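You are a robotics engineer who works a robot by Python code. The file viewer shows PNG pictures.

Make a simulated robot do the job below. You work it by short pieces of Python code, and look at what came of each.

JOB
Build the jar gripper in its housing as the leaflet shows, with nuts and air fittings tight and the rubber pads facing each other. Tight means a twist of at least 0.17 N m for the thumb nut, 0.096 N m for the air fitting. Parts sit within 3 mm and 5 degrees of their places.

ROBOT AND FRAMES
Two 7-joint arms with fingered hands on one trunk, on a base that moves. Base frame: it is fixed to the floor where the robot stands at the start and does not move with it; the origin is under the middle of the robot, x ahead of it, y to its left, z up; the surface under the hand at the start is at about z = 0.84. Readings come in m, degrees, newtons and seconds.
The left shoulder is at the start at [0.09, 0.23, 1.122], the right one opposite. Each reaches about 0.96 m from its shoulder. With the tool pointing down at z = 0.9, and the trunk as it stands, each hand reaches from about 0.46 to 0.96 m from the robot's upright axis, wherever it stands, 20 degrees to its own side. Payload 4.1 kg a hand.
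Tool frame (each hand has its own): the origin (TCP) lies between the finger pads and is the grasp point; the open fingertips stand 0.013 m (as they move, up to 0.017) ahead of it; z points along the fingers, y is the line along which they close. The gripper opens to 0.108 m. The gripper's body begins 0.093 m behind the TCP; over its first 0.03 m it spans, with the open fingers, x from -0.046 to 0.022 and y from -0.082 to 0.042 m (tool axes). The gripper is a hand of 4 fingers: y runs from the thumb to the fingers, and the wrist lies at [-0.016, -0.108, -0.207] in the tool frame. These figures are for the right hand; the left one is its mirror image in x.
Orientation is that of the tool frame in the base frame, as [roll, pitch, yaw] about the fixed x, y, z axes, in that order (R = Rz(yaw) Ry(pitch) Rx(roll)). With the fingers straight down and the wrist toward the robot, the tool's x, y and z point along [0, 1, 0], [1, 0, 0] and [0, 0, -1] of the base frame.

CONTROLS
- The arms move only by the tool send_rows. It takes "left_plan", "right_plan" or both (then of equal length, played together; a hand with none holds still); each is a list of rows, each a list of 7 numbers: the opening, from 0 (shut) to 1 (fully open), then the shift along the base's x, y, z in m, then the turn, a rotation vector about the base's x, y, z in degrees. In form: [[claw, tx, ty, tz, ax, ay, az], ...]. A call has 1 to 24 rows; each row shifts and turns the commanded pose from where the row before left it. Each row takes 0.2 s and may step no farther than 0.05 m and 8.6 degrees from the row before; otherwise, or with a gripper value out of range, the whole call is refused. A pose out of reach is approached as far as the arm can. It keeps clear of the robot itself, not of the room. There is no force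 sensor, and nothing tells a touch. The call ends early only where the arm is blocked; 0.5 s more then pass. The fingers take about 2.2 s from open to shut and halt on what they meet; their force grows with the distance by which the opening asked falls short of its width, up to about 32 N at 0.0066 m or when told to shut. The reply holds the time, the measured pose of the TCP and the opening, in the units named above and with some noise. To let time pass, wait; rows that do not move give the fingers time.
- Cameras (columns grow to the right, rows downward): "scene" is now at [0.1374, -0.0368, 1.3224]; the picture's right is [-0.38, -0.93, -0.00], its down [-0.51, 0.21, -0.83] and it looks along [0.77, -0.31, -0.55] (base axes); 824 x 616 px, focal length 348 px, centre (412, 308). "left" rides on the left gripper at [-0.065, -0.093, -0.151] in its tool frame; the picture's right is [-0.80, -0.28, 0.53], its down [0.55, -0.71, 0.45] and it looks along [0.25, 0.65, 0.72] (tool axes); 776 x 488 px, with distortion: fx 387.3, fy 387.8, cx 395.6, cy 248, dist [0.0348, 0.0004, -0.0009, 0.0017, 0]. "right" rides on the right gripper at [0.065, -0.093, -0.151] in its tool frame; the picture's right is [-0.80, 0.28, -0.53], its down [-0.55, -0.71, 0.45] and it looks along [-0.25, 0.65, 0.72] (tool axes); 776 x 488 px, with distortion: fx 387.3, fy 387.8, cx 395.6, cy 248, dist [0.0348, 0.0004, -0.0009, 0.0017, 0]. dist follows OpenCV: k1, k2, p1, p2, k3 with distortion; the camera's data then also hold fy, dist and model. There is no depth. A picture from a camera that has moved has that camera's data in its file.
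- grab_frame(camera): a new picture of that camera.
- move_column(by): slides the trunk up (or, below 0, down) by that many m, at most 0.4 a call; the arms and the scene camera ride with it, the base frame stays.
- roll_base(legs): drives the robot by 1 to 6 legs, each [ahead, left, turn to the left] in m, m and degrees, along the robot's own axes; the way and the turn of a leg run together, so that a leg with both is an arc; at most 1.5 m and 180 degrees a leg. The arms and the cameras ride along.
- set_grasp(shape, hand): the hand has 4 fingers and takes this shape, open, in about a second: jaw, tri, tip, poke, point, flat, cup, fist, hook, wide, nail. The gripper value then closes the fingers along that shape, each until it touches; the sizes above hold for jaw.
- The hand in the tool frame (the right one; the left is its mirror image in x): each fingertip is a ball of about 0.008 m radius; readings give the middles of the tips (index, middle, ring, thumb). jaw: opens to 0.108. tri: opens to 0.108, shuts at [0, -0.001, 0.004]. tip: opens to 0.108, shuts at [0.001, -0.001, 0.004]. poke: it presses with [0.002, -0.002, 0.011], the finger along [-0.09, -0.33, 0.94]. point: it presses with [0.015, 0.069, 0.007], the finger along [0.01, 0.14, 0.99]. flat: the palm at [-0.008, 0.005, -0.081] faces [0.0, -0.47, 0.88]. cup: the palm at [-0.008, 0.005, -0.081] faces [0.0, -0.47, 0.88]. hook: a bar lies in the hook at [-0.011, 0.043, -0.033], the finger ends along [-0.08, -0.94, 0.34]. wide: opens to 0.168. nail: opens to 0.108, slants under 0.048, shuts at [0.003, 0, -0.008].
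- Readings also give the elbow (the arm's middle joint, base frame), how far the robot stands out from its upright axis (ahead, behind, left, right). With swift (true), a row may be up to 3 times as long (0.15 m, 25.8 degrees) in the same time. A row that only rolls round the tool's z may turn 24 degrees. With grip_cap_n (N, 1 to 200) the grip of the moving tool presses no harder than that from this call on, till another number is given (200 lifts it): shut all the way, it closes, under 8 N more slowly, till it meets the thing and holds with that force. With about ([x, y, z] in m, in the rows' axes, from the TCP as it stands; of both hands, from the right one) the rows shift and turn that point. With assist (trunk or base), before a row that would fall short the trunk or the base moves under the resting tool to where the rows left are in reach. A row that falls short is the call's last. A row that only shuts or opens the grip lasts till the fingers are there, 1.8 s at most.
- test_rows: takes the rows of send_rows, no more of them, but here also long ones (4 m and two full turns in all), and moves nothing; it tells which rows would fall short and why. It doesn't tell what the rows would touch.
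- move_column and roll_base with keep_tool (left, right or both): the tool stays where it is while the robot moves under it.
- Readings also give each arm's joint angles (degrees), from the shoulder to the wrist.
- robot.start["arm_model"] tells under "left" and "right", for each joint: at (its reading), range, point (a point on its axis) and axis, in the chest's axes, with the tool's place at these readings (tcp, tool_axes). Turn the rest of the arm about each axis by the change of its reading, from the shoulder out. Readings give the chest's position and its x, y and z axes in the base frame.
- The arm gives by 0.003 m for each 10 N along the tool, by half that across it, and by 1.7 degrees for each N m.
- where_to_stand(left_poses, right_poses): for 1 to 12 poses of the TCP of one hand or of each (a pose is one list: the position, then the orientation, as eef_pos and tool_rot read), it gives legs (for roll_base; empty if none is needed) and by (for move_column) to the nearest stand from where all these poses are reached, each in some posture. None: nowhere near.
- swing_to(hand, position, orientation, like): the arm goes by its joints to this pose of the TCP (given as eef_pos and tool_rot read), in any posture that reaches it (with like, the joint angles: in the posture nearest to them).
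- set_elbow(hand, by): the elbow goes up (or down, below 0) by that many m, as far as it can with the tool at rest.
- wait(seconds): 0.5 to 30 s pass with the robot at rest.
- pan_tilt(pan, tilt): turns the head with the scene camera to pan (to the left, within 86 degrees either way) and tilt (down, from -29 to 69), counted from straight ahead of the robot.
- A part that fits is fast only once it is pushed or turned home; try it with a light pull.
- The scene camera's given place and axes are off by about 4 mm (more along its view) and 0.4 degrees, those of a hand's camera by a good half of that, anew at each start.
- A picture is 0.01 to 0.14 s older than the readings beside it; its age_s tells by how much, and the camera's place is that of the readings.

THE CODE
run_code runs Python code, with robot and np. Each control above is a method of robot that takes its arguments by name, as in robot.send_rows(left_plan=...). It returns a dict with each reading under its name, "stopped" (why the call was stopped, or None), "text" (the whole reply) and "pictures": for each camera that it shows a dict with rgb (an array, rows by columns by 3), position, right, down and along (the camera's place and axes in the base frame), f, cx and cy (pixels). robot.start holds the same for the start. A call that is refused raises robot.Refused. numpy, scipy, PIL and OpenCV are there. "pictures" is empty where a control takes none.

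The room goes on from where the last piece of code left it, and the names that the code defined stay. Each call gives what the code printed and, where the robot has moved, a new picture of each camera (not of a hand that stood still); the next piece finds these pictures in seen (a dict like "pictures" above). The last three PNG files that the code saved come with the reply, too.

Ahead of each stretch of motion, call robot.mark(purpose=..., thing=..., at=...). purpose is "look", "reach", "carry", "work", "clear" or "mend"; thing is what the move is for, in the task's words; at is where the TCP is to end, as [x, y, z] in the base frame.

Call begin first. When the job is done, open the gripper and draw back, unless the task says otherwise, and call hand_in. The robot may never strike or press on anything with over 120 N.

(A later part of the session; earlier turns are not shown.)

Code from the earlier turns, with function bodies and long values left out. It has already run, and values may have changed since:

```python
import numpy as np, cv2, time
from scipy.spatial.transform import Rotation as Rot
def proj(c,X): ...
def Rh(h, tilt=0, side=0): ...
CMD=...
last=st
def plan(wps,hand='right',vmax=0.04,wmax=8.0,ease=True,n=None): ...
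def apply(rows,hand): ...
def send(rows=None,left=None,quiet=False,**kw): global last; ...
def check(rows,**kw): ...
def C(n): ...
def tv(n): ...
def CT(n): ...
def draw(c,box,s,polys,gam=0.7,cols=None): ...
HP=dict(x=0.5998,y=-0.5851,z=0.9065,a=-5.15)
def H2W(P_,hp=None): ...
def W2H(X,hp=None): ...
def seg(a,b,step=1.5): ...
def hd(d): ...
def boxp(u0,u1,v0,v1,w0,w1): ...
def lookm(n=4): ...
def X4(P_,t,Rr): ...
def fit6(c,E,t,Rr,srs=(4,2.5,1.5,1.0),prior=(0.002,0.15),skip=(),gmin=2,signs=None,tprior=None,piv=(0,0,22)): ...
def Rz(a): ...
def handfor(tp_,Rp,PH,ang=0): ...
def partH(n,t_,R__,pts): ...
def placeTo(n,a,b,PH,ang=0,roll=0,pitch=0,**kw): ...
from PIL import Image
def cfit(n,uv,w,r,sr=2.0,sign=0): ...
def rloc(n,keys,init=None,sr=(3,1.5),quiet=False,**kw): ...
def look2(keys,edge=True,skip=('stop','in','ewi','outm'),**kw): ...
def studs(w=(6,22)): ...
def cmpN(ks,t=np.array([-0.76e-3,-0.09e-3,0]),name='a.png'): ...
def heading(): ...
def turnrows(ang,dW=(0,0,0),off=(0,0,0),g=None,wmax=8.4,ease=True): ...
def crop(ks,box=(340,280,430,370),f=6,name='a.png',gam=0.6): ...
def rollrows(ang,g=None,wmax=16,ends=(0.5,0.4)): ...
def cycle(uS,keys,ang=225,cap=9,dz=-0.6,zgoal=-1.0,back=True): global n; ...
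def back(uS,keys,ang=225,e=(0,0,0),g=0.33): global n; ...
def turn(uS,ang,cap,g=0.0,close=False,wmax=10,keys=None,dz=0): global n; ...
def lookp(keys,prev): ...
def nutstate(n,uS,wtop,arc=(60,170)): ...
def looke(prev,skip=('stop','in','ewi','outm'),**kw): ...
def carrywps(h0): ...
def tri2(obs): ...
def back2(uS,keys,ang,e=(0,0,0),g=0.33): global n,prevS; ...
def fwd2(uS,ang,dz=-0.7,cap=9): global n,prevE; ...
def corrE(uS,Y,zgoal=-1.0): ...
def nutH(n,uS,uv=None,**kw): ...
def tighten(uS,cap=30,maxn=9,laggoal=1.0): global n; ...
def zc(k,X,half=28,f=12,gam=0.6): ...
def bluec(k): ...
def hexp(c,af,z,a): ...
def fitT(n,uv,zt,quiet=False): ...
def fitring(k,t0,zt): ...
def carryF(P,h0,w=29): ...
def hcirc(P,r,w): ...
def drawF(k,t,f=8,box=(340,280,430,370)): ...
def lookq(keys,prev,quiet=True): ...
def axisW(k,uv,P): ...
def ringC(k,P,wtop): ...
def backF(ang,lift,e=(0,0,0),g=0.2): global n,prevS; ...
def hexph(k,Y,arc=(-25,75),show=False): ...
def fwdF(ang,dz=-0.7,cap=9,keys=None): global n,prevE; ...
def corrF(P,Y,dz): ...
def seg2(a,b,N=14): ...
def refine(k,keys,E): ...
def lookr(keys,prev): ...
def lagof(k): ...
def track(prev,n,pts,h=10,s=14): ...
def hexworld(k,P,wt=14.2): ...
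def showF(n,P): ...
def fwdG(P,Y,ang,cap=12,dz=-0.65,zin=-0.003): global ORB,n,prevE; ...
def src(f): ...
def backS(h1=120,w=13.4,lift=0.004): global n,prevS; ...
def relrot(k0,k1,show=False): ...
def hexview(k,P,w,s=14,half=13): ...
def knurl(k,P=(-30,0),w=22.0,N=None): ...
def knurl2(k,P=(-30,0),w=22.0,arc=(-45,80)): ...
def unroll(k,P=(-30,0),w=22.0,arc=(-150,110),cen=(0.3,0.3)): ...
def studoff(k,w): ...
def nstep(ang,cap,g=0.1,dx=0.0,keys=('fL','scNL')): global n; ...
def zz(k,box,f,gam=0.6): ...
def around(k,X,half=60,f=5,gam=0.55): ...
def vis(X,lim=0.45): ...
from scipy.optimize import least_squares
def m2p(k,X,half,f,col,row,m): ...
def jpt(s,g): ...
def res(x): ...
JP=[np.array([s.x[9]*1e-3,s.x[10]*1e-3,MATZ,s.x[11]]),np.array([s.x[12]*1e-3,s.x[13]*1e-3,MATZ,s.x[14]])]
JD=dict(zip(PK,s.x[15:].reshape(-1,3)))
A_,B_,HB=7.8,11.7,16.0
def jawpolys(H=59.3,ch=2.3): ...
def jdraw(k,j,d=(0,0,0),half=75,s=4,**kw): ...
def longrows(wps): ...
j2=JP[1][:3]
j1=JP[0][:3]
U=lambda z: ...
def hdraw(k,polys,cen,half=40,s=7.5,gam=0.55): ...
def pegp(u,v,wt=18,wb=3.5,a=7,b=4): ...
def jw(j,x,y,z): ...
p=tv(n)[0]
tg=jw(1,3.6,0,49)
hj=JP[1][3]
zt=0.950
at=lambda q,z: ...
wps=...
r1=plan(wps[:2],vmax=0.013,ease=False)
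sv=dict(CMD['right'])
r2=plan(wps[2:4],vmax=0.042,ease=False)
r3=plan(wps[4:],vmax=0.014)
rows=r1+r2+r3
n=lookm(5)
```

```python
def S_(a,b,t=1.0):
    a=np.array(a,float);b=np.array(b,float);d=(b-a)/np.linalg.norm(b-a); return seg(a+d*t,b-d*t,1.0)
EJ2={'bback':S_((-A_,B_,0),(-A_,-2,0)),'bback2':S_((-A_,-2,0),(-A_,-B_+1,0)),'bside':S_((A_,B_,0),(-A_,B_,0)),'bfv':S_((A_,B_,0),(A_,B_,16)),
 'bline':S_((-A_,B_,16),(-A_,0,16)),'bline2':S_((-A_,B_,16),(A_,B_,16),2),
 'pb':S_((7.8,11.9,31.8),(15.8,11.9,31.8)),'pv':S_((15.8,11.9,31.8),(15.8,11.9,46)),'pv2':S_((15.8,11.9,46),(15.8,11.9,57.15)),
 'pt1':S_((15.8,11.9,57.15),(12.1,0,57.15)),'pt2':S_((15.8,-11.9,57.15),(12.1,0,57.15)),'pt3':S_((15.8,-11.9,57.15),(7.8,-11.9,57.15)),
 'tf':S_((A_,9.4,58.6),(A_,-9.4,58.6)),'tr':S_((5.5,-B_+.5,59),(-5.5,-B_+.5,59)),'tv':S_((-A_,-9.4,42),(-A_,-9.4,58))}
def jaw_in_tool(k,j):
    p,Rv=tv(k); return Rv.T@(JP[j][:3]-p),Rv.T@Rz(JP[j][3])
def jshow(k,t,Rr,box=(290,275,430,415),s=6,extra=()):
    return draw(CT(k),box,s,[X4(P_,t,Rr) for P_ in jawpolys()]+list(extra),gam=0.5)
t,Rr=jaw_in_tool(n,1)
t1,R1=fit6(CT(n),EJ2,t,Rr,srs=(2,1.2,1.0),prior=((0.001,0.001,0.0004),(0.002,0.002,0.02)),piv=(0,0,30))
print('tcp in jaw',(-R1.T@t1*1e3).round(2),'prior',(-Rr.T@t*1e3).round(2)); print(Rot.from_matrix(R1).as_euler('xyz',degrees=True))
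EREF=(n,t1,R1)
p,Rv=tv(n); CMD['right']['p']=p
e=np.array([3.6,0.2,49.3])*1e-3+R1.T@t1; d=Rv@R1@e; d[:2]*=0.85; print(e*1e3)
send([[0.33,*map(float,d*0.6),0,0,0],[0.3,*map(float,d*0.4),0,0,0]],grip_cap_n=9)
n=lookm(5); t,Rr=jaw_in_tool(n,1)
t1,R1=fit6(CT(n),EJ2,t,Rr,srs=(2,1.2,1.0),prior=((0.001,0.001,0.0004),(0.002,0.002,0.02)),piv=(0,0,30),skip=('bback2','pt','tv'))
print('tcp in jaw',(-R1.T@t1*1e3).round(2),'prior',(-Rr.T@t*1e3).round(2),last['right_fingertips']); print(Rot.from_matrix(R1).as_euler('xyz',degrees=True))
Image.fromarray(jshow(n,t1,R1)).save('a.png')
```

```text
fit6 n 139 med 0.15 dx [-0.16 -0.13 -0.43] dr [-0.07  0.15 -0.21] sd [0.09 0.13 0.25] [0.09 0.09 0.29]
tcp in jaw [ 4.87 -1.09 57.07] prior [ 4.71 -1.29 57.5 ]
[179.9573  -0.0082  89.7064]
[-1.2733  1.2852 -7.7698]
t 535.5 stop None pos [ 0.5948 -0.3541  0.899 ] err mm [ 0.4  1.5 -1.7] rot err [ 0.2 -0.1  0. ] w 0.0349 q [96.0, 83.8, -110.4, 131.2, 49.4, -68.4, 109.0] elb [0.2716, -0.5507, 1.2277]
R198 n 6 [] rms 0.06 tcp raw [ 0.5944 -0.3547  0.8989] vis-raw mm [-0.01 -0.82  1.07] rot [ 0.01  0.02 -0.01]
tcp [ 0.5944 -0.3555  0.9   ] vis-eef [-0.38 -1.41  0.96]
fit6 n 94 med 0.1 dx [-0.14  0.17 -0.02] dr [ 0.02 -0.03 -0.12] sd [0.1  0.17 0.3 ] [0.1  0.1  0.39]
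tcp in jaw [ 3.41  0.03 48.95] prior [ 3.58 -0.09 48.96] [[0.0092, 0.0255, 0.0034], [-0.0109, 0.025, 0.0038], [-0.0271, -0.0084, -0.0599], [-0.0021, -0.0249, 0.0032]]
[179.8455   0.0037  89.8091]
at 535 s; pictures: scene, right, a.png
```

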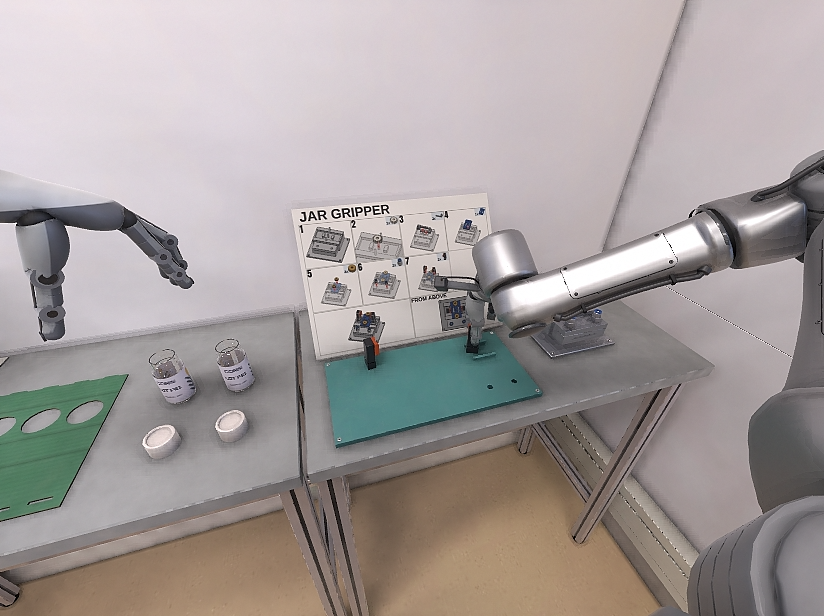

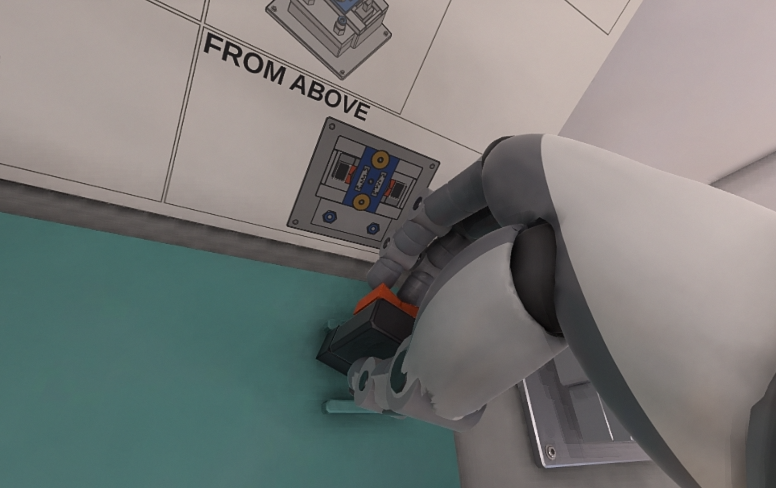

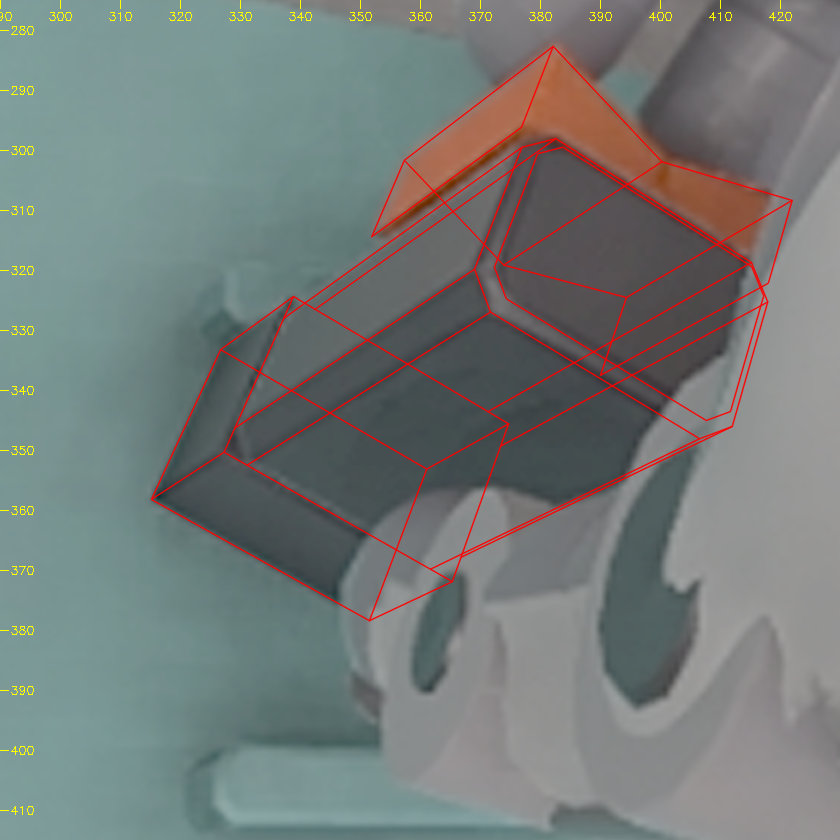

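```python
tA,RA=t1,R1
send([[0.1,0,0,0,0,0,0],[0.1,0,0,0,0,0,0]],grip_cap_n=10)
n=lookm(6); print(last['right_fingertips'])
EJ2['tn']=S_((-A_,9.4,58.3),(-A_,0,58.3)); EJ2['tn2']=S_((5.5,B_,58.3),(-5.5,B_,58.3))
SK=('bback2','pt2','pt3','tv','tr','tn')
t,Rr=jaw_in_tool(n,1)
t1,R1=fit6(CT(n),EJ2,t,Rr,srs=(3,2,1.2,1.0),prior=((0.001,0.001,0.0004),(0.04,0.04,0.04)),piv=(0,0,10),skip=SK)
print('tcp in jaw',(-R1.T@t1*1e3).round(2),'prior',(-Rr.T@t*1e3).round(2)); print(Rot.from_matrix(R1).as_euler('xyz',degrees=True),t1*1e3)
Image.fromarray(jshow(n,t1,R1)).save('a.png')
```

```text
t 537.0 stop None pos [ 0.5951 -0.3539  0.899 ] err mm [ 0.7  1.7 -1.7] rot err [ 0.2 -0.1  0. ] w 0.0197 q [96.0, 83.8, -110.4, 131.2, 49.4, -68.4, 109.0] elb [0.2716, -0.5507, 1.2277]
R199 n 6 [] rms 0.06 tcp raw [ 0.5947 -0.3545  0.899 ] vis-raw mm [-0.04 -0.86  1.09] rot [ 0.01  0.01 -0.  ]
tcp [ 0.5947 -0.3553  0.9001] vis-eef [-0.42 -1.43  1.06]
[[0.0103, 0.0182, 0.0041], [-0.0101, 0.0179, 0.0048], [-0.0277, -0.0072, -0.0659], [0.0005, -0.0171, 0.0028]]
fit6 n 89 med 0.11 dx [-0.53 -0.44 -0.02] dr [ 0.42 -0.86 -0.08] sd [0.11 0.18 0.38] [0.18 0.21 0.51]
tcp in jaw [ 3.88  0.13 49.08] prior [ 3.73  0.19 49.06]
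[179.0006  -0.3958  89.8292] [-0.9972 -4.213  49.0383]
at 537 s; pictures: scene, right, a.png
```

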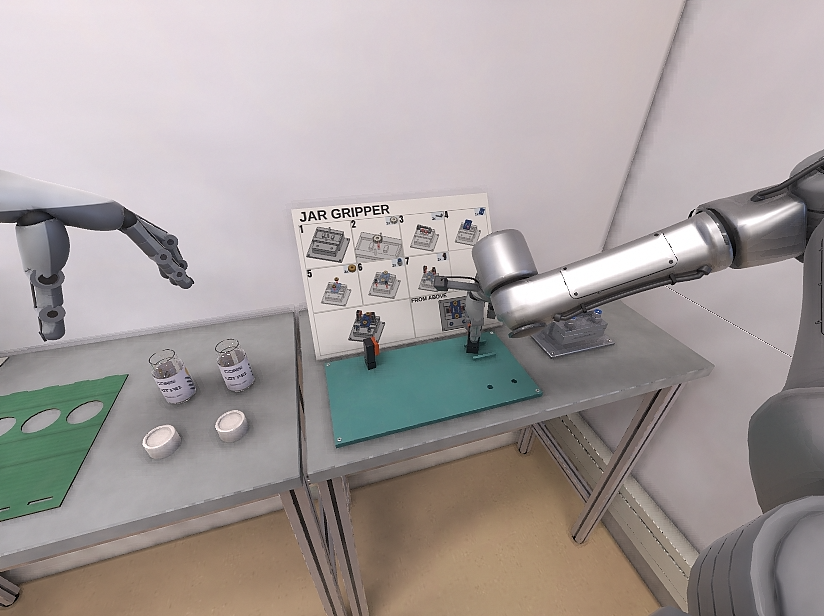

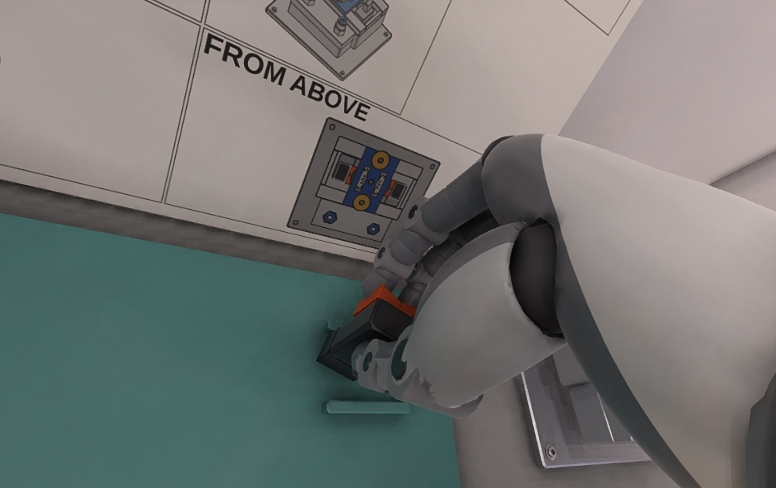

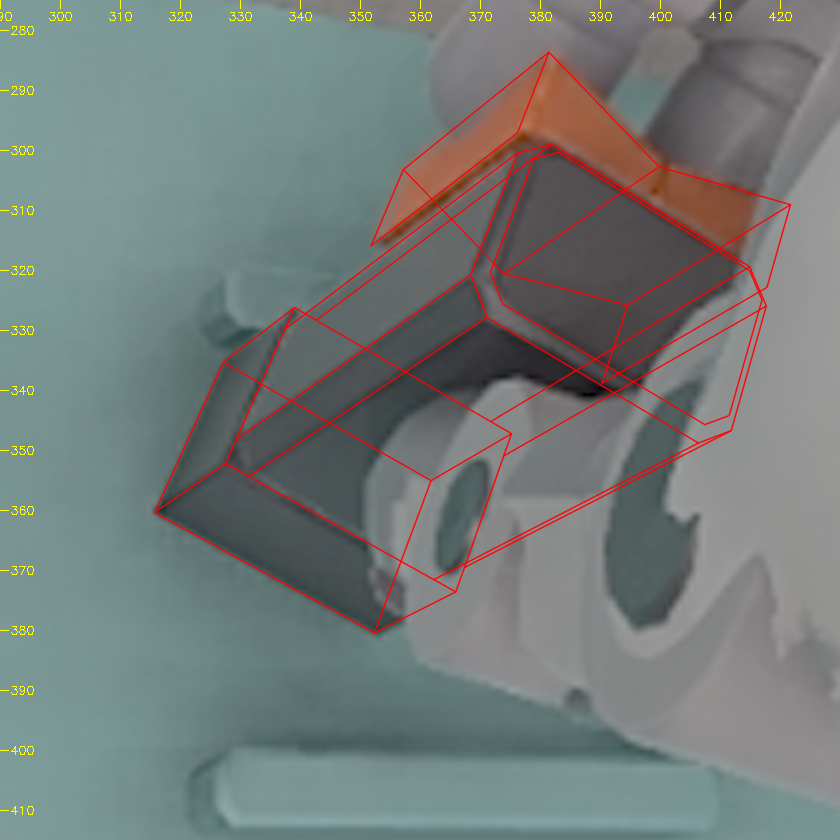

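```python
tB,RB=t1,R1
p=tv(n)[0]; CMD['right']['p']=p
T,Rt=handfor(t1,R1,(0,-39.7,25.0),ang=90); print(W2H(T),Rot.from_matrix(Rt).as_euler('xyz',degrees=True))
robot.mark(purpose='carry',thing='jaw',at=[float(x) for x in T-U(0.021)])
zt=0.9905
wps=[(p+U(0.016),None,None),(at(p+(T-p)*0.06,0.945),Rh(-17),None),(at(p+(T-p)*0.25,0.978),Rh(5),None),(at(p+(T-p)*0.45,zt),Rh(28),None),(at(p+(T-p)*0.92,zt),Rh(72),None),(at(T,zt-0.002),Rh(82),None),(T,Rt,None)]
r1=plan(wps[:1],vmax=0.009,ease=False); sv=dict(CMD['right']); apply(r1,'right'); r2=plan(wps[1:],vmax=0.03,wmax=8.2); CMD['right']=sv
rows=r1+r2; print(len(rows),np.round(np.linalg.norm(np.array(rows)[:,1:4],axis=1)*1e3)); assert check(rows)
send(rows,grip_cap_n=10)
n=lookr(('sn','fL','fR','scNR','scNL','sf','ax'),'R189'); print(W2H(tv(n)[0]).round(2),last['right_fingertips'])
t1,R1=fit6(CT(n),EJ2,tB,RB,srs=(3,2,1.2,1.0),prior=((0.001,0.001,0.0004),(0.04,0.04,0.04)),piv=(0,0,45),skip=SK)
print('tcp in jaw',(-R1.T@t1*1e3).round(2)); print(Rot.from_matrix(R1).as_euler('xyz',degrees=True),t1*1e3)
def H2T(k,P_): p,Rv=tv(k); return (H2W(P_)-p)@Rv
Image.fromarray(jshow(n,t1,R1,box=(280,275,430,425),extra=[H2T(n,P_) for P_ in pegp(0,-39.7,17.5)])).save('a.png')
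Image.fromarray(zz(n,(280,300,400,420),8,0.5)).save('b.png')
```

```text
[ -0.1287 -35.8229  74.076 ] [179.6072  -1.0005 174.6792]
18 [ 8.  8. 13. 21. 21. 21. 20. 18. 18. 19. 22. 22. 22. 22. 22. 19. 12.  7.]
t 542.1 stop None pos [ 0.5964 -0.6196  0.9804] err mm [-0.1  1.2 -0.2] rot err [ 0.3  0.4 -0.1] w 0.0188 q [87.0, 73.6, -89.3, 33.1, 143.0, -105.1, -100.9] elb [0.3301, -0.5231, 1.1903]
landmarks ['sn', 'fL', 'fR', 'scNR', 'scNL']
drop scNL 0.9094685777946345
drop scNL 1.0859713763598013
R200 res [[0.22, -0.23], [0.04, 0.24], [-0.2, 0.14], [-0.05, -0.15]] tcp(H) [ -1.98 -34.05  73.71] vis-eef [-1.63  0.77 -0.19] [0.   0.   0.01]
[ -1.98 -34.05  73.71] [[0.0103, 0.0182, 0.0041], [-0.0095, 0.0182, 0.0039], [-0.0271, -0.0038, -0.0702], [0.0005, -0.0171, 0.0028]]
fit6 n 91 med 0.19 dx [ 0.   -0.51 -0.03] dr [0.32 0.98 0.31] sd [0.18 0.24 0.37] [0.19 0.23 0.54]
tcp in jaw [ 4.37  0.22 49.07]
[179.9833  -0.7126  90.1338] [-0.2213 -4.9788 49.0138]
at 542 s; pictures: scene, right, a.png, b.png
```

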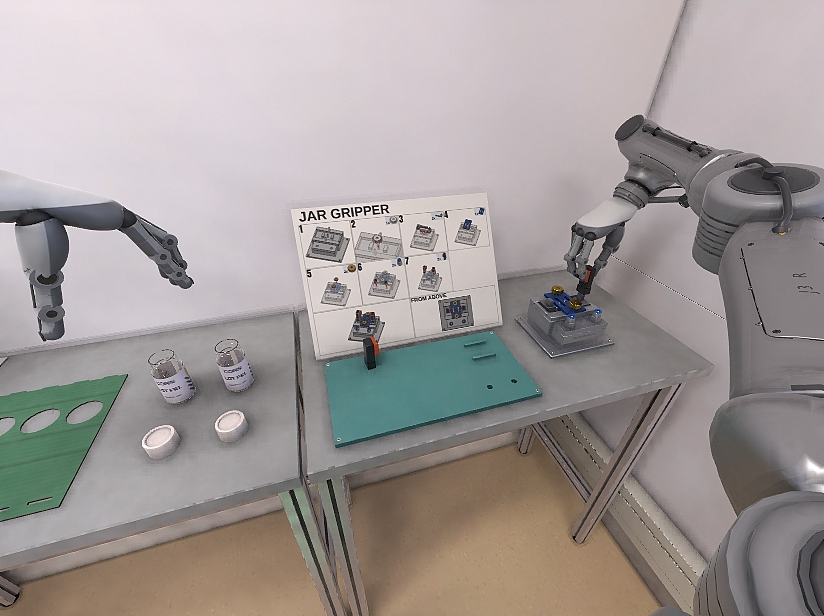

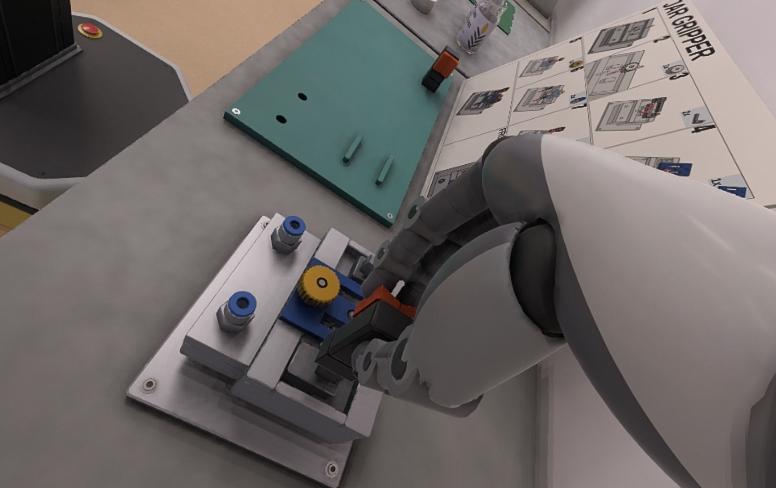

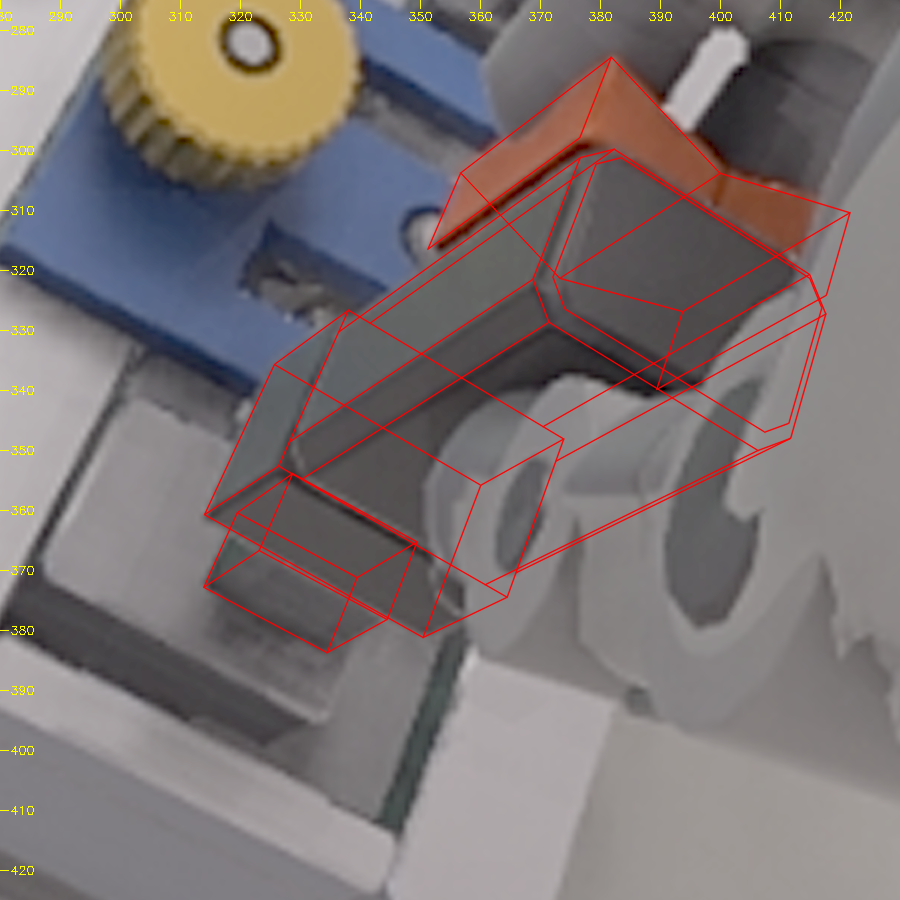

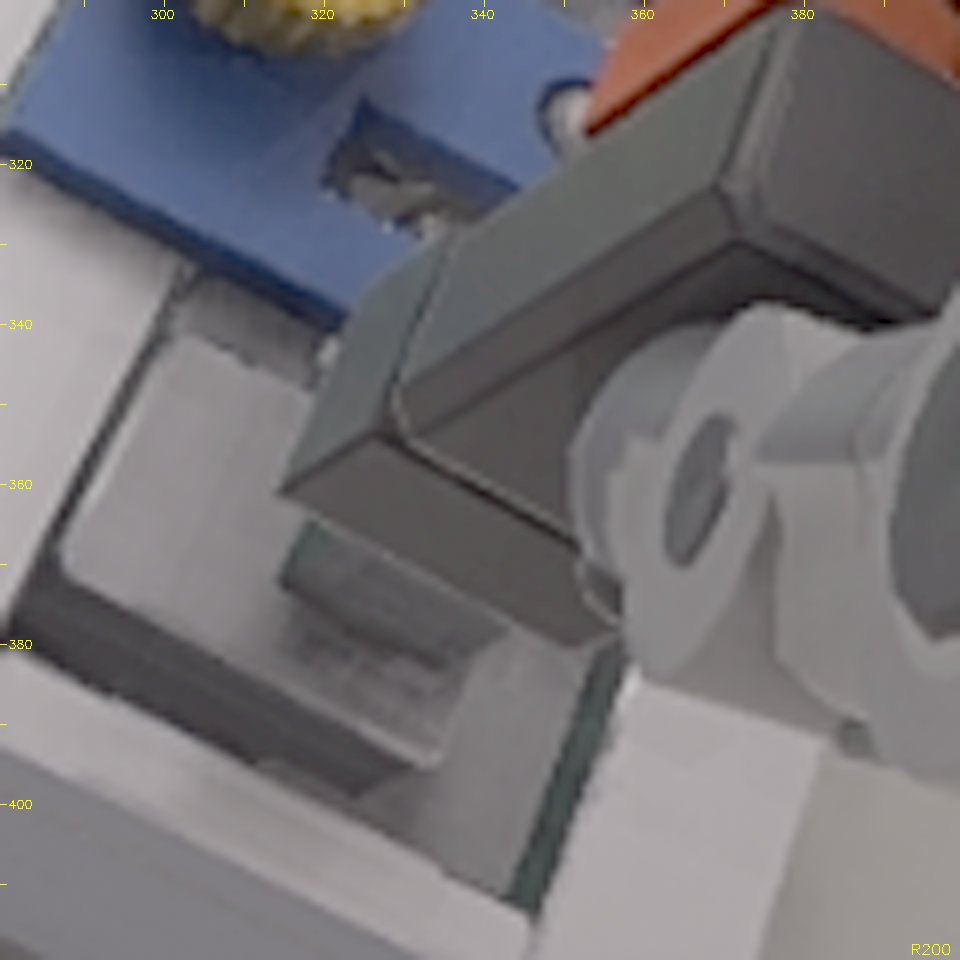

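```python
def pegfit(obs,v0):
    def r(x):
        u,v,wb,wt,a,b=x[:6]; out=[(x[4]-7)/0.3,(x[5]-4)/0.3]
        for i,(k,ob) in enumerate(obs):
            d=x[6+3*i:9+3*i]; X=np.array([[u+su*a,v+sv*b,wt if t else wb] for su,sv,t,_ in ob])+d
            out+=list(((proj(C(k),H2W(X))-np.array([o[3] for o in ob]))/0.4).ravel())+list(d/0.35)
        return np.array(out)
    s=least_squares(r,np.r_[0,v0,3.5,17,7,4,np.zeros(3*len(obs))],loss='soft_l1'); print(s.x[:6].round(2),np.median(np.abs(s.fun)).round(2),s.x[6:].reshape(-1,3).round(2).tolist()); return s.x[:6]
obsR=[('R187',[(-1,-1,0,(324.4,433.0)),(1,-1,0,(342.3,463.2))]),('R189',[(-1,1,0,(402.3,417.8)),(-1,-1,0,(401.6,436.0)),(-1,1,1,(417.3,413.2)),(-1,-1,1,(416.9,433.2))]),('R186',[(1,-1,0,(250.0,322.3)),(1,1,0,(263.5,336.3))]),('R200',[(-1,-1,0,(314.0,372.0)),(1,-1,0,(334.8,382.8))])]
PEGR=pegfit(obsR,-39.7)
obsL=[('R186',[(1,1,0,(395.0,460.8)),(1,-1,0,(383.3,448.3)),(-1,-1,0,(397.0,422.3))]),('R196',[(-1,1,0,(307.3,256.8)),(-1,-1,0,(320.3,265.3))]),('R185',[(1,1,0,(250.2,357.5)),(-1,1,0,(276.5,378.0))])]
PEGL=pegfit(obsL,40)
def jawH(k,t,Rr):
    P_=partH(k,t,Rr,[(0,0,0),(0,0,50),(10,0,0)]); ax=(P_[1]-P_[0])/50; f=P_[2]-P_[0]
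    print(k,'bottom',P_[0].round(2),'lean u,v deg',np.degrees(ax[:2]).round(2),'facing',np.degrees(np.arctan2(f[1],f[0])).round(2)); return P_[0]
jawH(n,t1,R1)
```

```text
[ -0.41 -39.86   4.64  16.87   6.95   3.98] 0.25 [[-0.13, 0.11, -0.0], [-0.02, -0.01, -0.02], [0.15, -0.33, -0.03], [0.0, 0.15, 0.06]]
[-0.69 39.78  4.19 32.03  6.76  3.91] 0.3 [[-0.09, -0.06, -0.02], [0.04, -0.01, 0.02], [0.06, 0.07, -0.0]]
R200 bottom [ -3.04 -38.51  24.65] lean u,v deg [1.46 0.11] facing 89.61
at 542 s; pictures: none, as the robot has not moved
```

```python
def jawlook(keys,prev,tq,Rq,E,sk,peg):
    global n
    n=lookq(keys,prev); t,Rr=fit6(CT(n),E,tq,Rq,srs=(2.5,1.5,1.0),prior=((0.001,0.001,0.0002),(0.03,0.03,0.03)),piv=(0,0,45),skip=sk)
    print('tcp',W2H(tv(n)[0]).round(2),'in jaw',(-Rr.T@t*1e3).round(2),np.round(np.array(last['right_fingertips'])[[0,1,3]]*1e3,1).tolist()); jawH(n,t,Rr)
    Image.fromarray(np.hstack([jshow(n,t,Rr,box=(290,275,430,405),extra=[H2T(n,P_) for P_ in pegp(peg[0],peg[1],17,4.5)]),zz(n,(295,315,373,393),10,0.5)])).save('a.png'); return t,Rr
KJ=('sn','fL','fR','scNR'); prevJ=n
placeTo(n,t1,R1,(-0.7,-39.7,20.2),ang=90,vmax=0.003,wmax=0.8,grip_cap_n=10)
t1,R1=jawlook(KJ,prevJ,t1,R1,EJ2,SK,PEGR)
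```

```text
to [ -0.9186 -35.3317  69.272 ] [179.2874  -0.015  174.9837]
t 543.0 stop None pos [ 0.5978 -0.6219  0.9751] err mm [ 2.1 -1.7 -0.7] rot err [0.1 0.1 0.1] w 0.019 q [86.4, 74.6, -88.9, 34.8, 143.3, -103.6, -101.8] elb [0.3255, -0.5276, 1.1909]
fit6 n 90 med 0.21 dx [-0.27 -0.2  -0.01] dr [ 0.24 -0.23  0.55] sd [0.16 0.14 0.2 ] [0.15 0.24 0.54]
tcp [ -1.13 -35.17  69.89] in jaw [ 4.55  0.52 49.09] [[10.3, 18.2, 4.1], [-9.5, 18.2, 3.9], [0.5, -17.1, 2.8]]
R201 bottom [ -0.45 -39.89  20.83] lean u,v deg [-0.23  0.2 ] facing 89.51
at 543 s; pictures: scene, right, a.png
```

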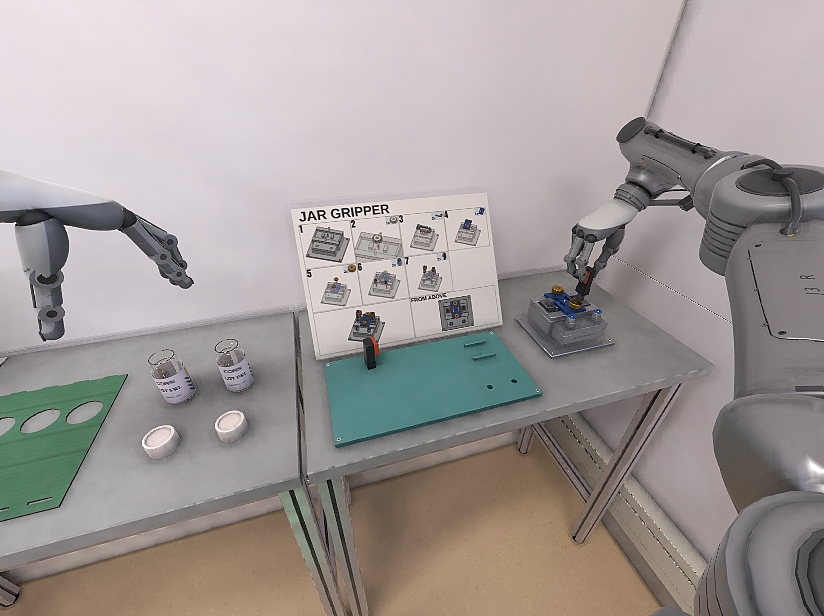

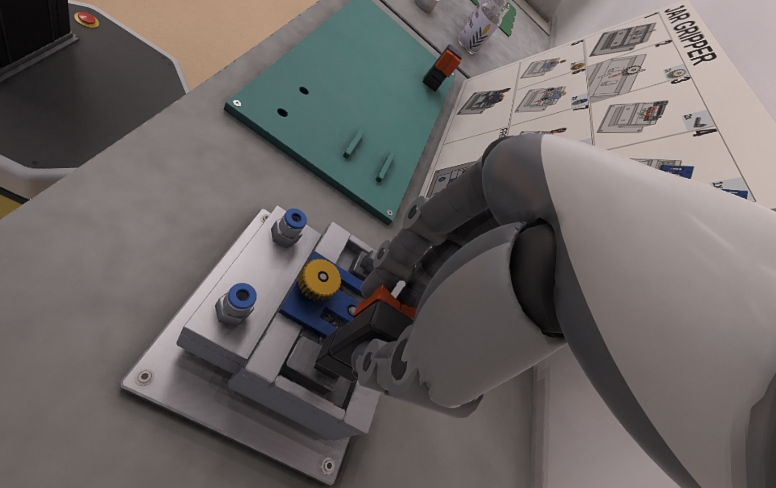

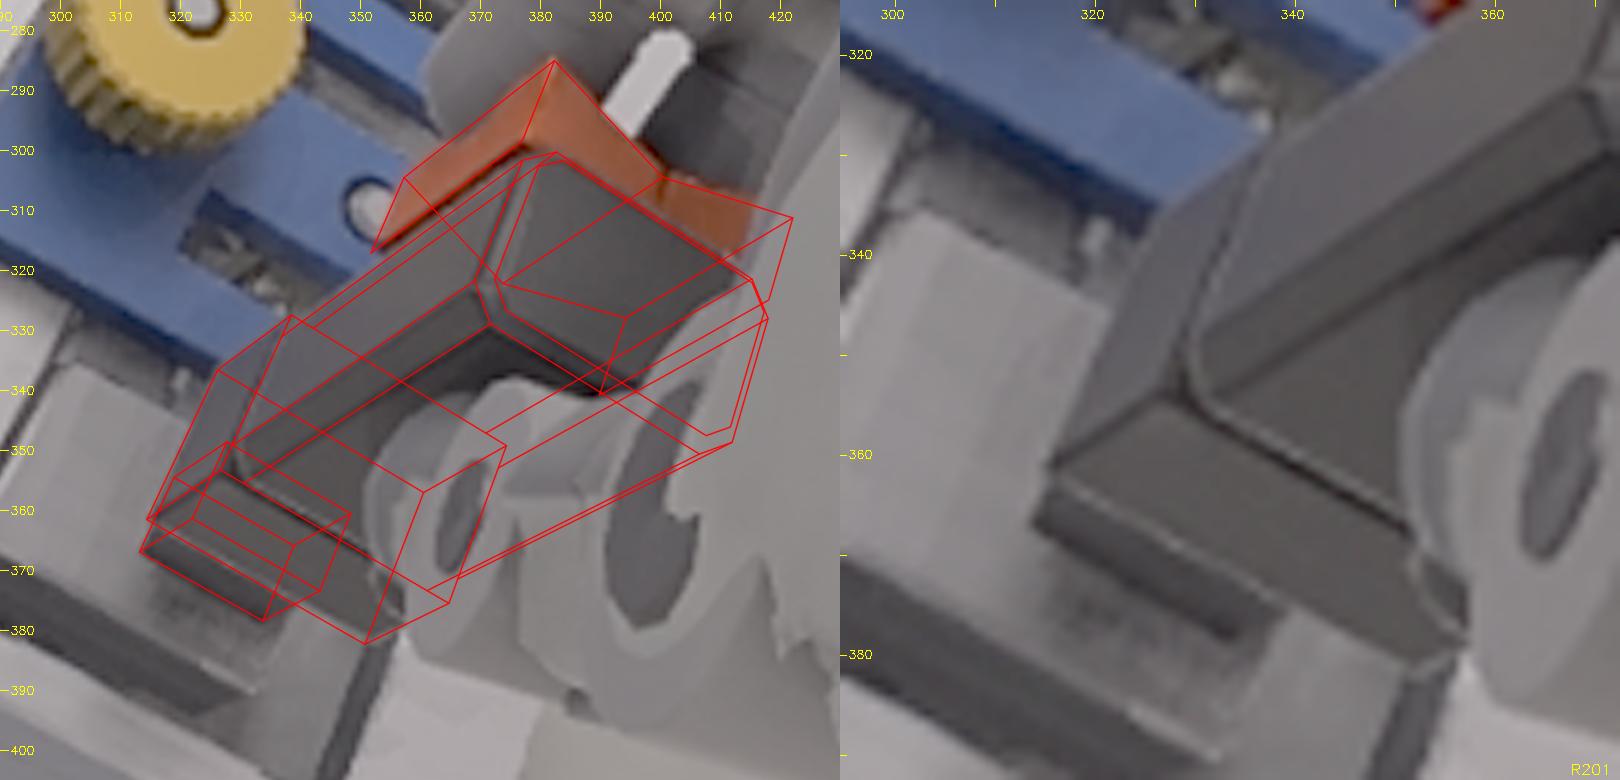

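```python
prevJ=n; CMD['right']['p']=tv(n)[0]
d=hd((0,-0.15,-7.0))
send([[0.1,*map(float,d*a),0,0,0] for a in (0.3,0.25,0.25,0.2)],grip_cap_n=10)
t1,R1=jawlook(KJ,prevJ,t1,R1,EJ2,SK,PEGR)
```

```text
t 544.3 stop None pos [ 0.5969 -0.622   0.9686] err mm [ 1.4 -1.8 -0.8] rot err [0.1 0.1 0.1] w 0.019 q [85.6, 75.0, -88.8, 35.9, 143.4, -102.6, -101.9] elb [0.3221, -0.5334, 1.1911]
fit6 n 89 med 0.21 dx [-0.1  0.  -0. ] dr [-0.51 -0.89 -0.27] sd [0.16 0.14 0.2 ] [0.18 0.25 0.54]
tcp [ -2.16 -35.31  62.72] in jaw [ 4.59  0.54 49.05] [[10.3, 18.2, 4.1], [-9.5, 18.2, 3.9], [0.5, -17.1, 2.8]]
R202 bottom [ -0.57 -39.66  13.67] lean u,v deg [-1.23 -0.28] facing 89.93
at 544 s; pictures: scene, right, a.png
```

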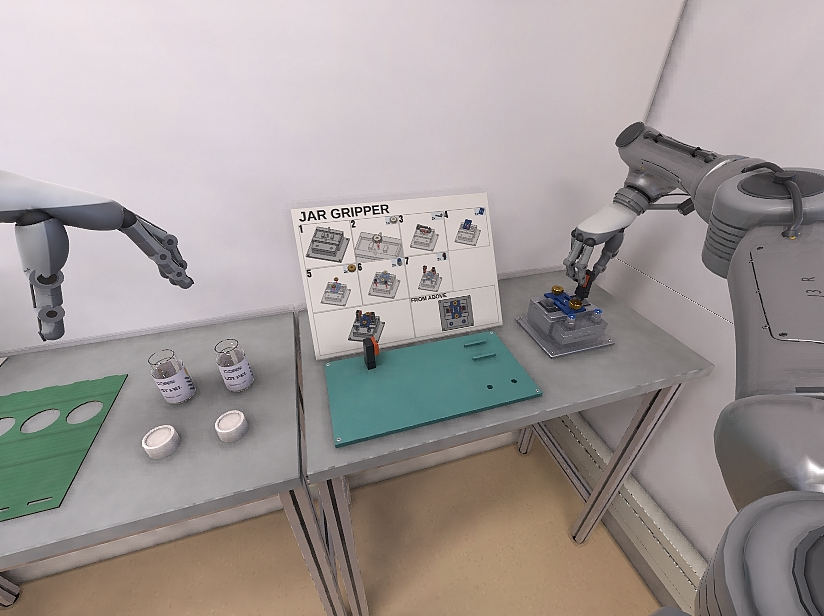

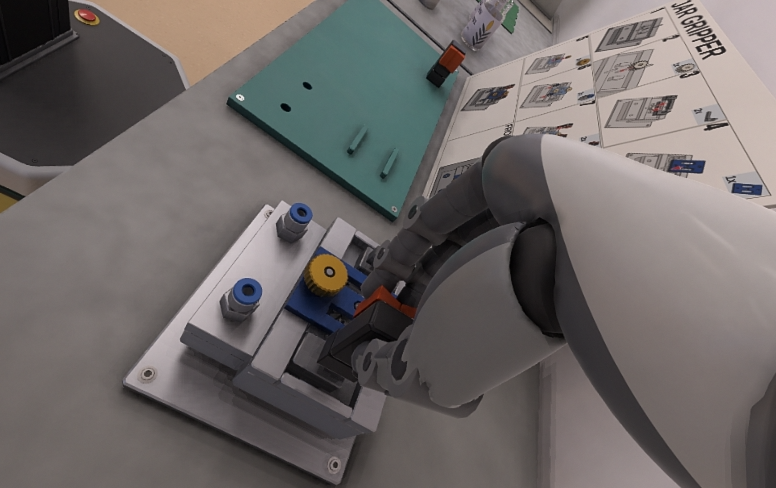

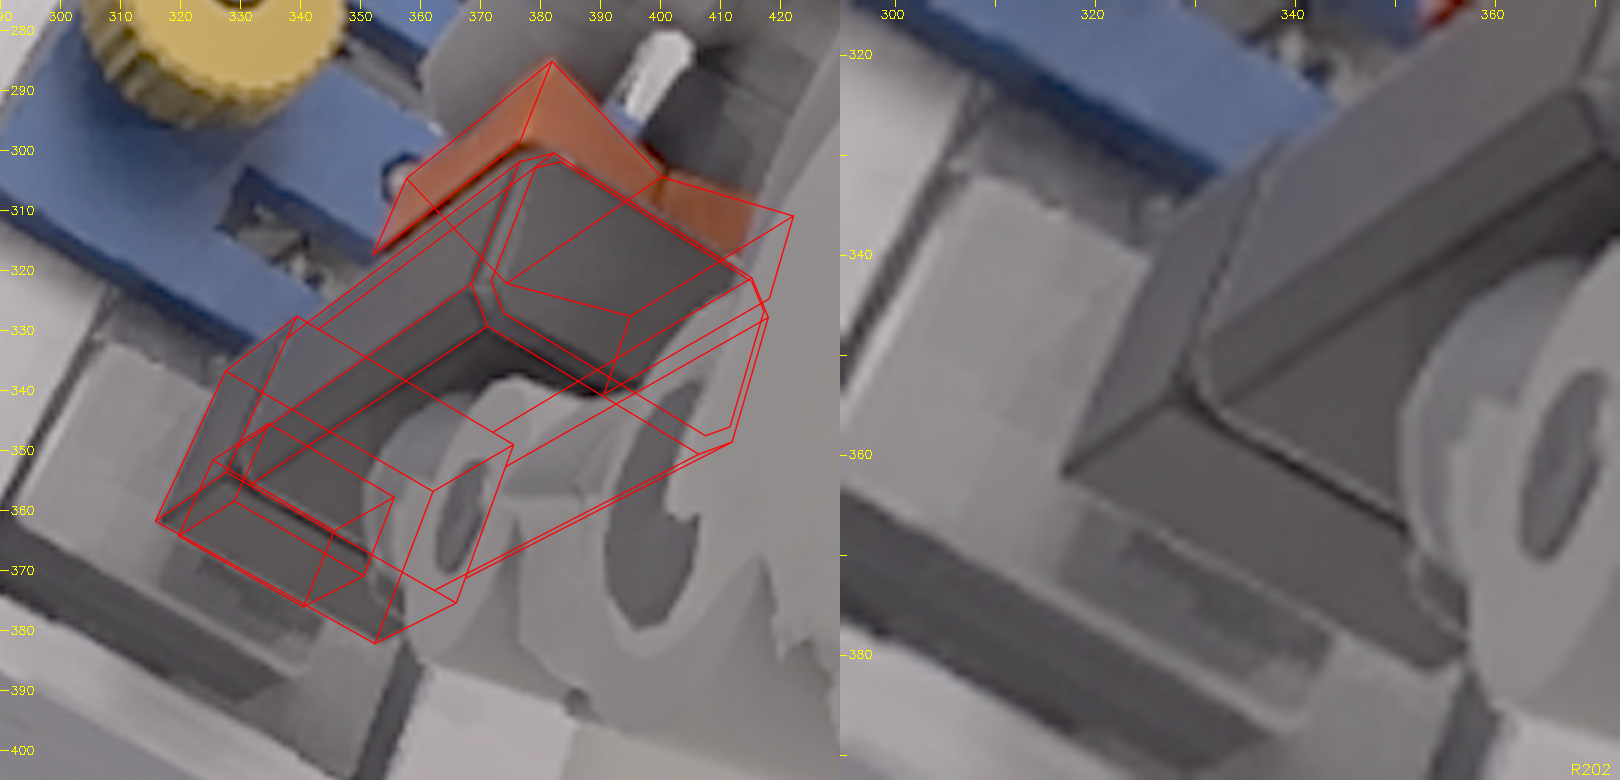

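```python
robot.mark(purpose='work',thing='jaw',at=[float(x) for x in H2W((-1,-35.3,52))])
prevJ=n; CMD['right']['p']=tv(n)[0]
rows=[[0.05,*map(float,hd(e)),0,0,0] for e in [(0.7,0.1,-2.0),(0.3,0,-3.0),(0.1,0,-3.0),(0,0,-2.0)]]
send(rows,grip_cap_n=20)
t1,R1=jawlook(KJ,prevJ,t1,R1,EJ2,SK,PEGR)
```

```text
t 545.6 stop None pos [ 0.5968 -0.6215  0.9591] err mm [ 1.2 -1.4 -0.1] rot err [ 0.1 -0.   0.1] w 0.0182 q [84.6, 75.1, -88.4, 36.5, 143.5, -101.7, -102.2] elb [0.3197, -0.5329, 1.1852]
fit6 n 93 med 0.22 dx [-0.33  0.41 -0.05] dr [ 0.6  -0.12 -0.1 ] sd [0.16 0.14 0.2 ] [0.17 0.24 0.53]
tcp [ -2.22 -35.02  53.54] in jaw [ 4.14  0.85 49.05] [[8.8, 16.7, 3.5], [-10.1, 16.5, 2.6], [0.3, -16.1, 2.4]]
R203 bottom [ -0.2  -39.48   4.56] lean u,v deg [-1.37  0.38] facing 89.94
at 546 s; pictures: scene, right, a.png
```

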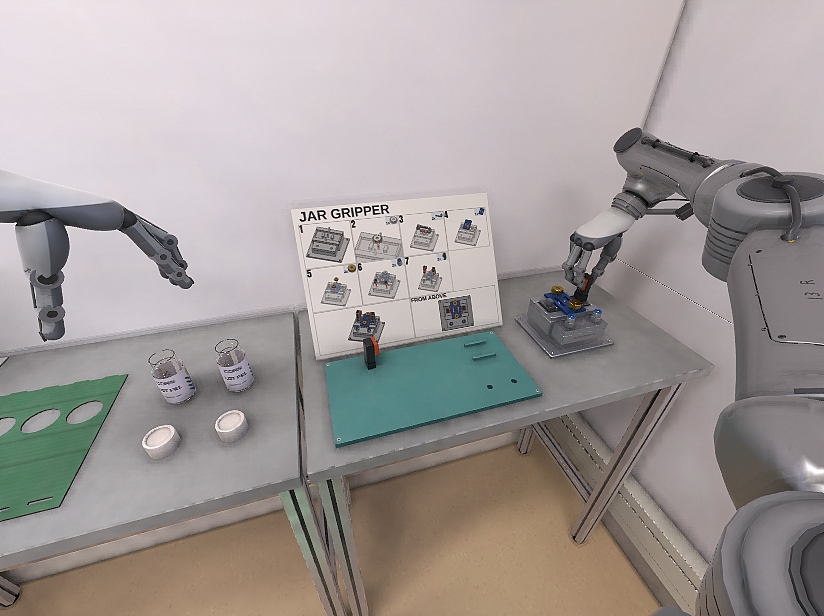

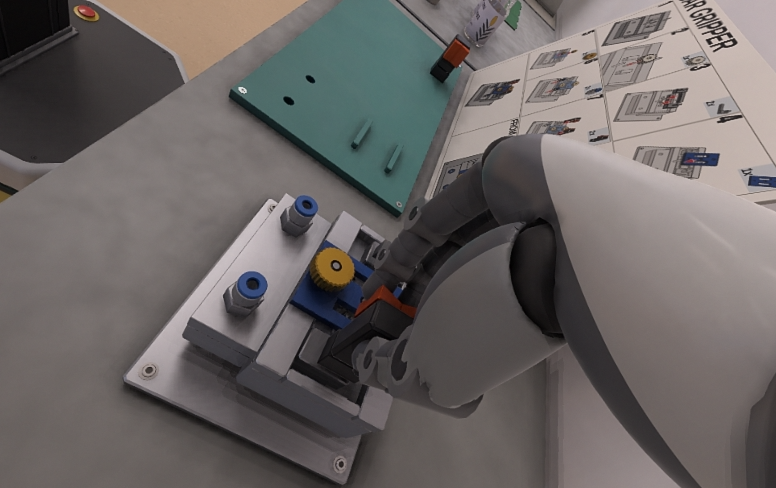

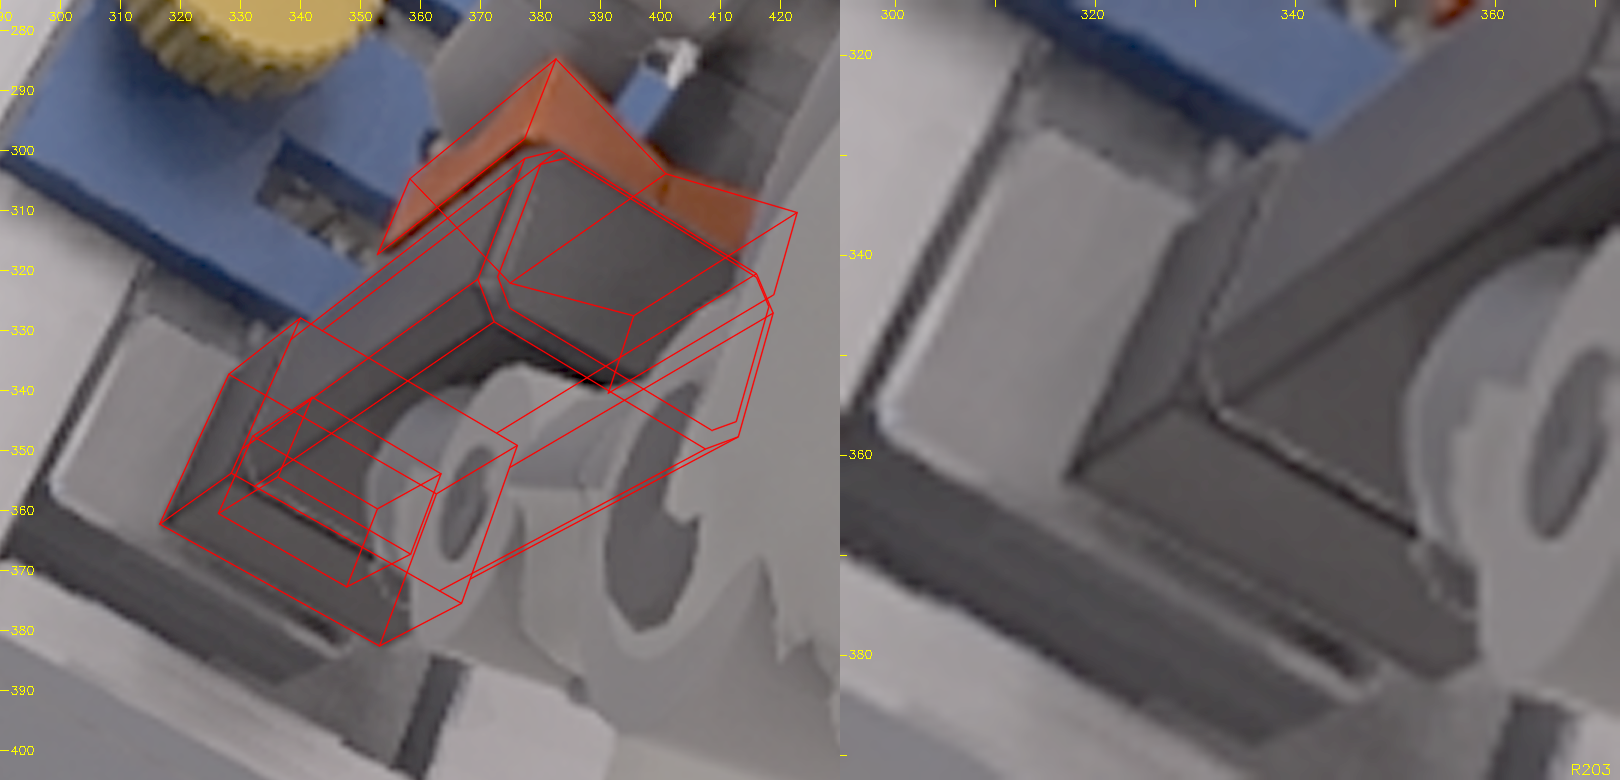

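```python
prevJ=n
rows=[[0.05,*map(float,hd(e)),0,0,0] for e in [(0.6,0,-1.5),(0.4,0,-1.5),(0,0,-1.2)]]
send(rows,grip_cap_n=22)
tq,Rq=t1,R1
t1,R1=jawlook(KJ,prevJ,t1,R1,EJ2,SK,PEGR)
print('cmd',W2H(CMD['right']['p']))
def jawfixed(k,E,sk,t,Rr,peg,ang=90):
    # height of the jaw when its foot is taken to stand on the peg's axis
    p,Rv=tv(k); Rw=Rv.T@Rz(HP['a']+ang); t0=(H2W((peg[0],peg[1],partH(k,t,Rr,[(0,0,0)])[0][2]))-p)@Rv
    a,b=fit6(CT(k),E,t0,Rw,srs=(2.5,1.5,1.0),prior=((0.0001,0.0001,0.003),(0.02,0.02,0.01)),piv=(0,0,5),skip=sk); jawH(k,a,b); return a,b
PG2=(-0.4,-39.6)
for k,a,b in [('R203',tq,Rq),(n,t1,R1)]: jawfixed(k,EJ2,SK,a,b,PG2)
```

```text
t 546.7 stop None pos [ 0.5978 -0.6204  0.9585] err mm [ 1.2 -0.2  3.5] rot err [ 0.1 -0.   0. ] w 0.0181 q [84.3, 74.5, -88.1, 35.6, 143.3, -101.9, -102.5] elb [0.3245, -0.5321, 1.1831]
fit6 n 98 med 0.24 dx [ 0.21  0.13 -0.03] dr [-0.13  1.36 -0.29] sd [0.14 0.14 0.2 ] [0.17 0.21 0.5 ]
tcp [ -1.1  -34.68  52.18] in jaw [ 4.02  0.72 48.99] [[8.8, 16.7, 3.5], [-8.1, 16.7, 2.7], [0.3, -16.1, 2.4]]
R204 bottom [ -0.38 -38.9    3.21] lean u,v deg [0.   0.23] facing 90.17
cmd [ -0.0582 -35.2115  48.5196]
fit6 n 80 med 0.18 dx [-0.01 -0.02 -0.32] dr [ 0.24 -0.29  0.06] sd [0.07 0.09 0.29] [0.21 0.22 0.4 ]
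R203 bottom [ -0.36 -39.64   4.88] lean u,v deg [-0.29  0.24] facing 89.94
fit6 n 99 med 0.23 dx [ 0.19  0.11 -1.29] dr [-0.07 -0.38  0.15] sd [0.07 0.09 0.28] [0.21 0.18 0.38]
R204 bottom [ -0.56 -39.5    4.51] lean u,v deg [-0.38 -0.07] facing 89.84
at 547 s; pictures: scene, a.png
```

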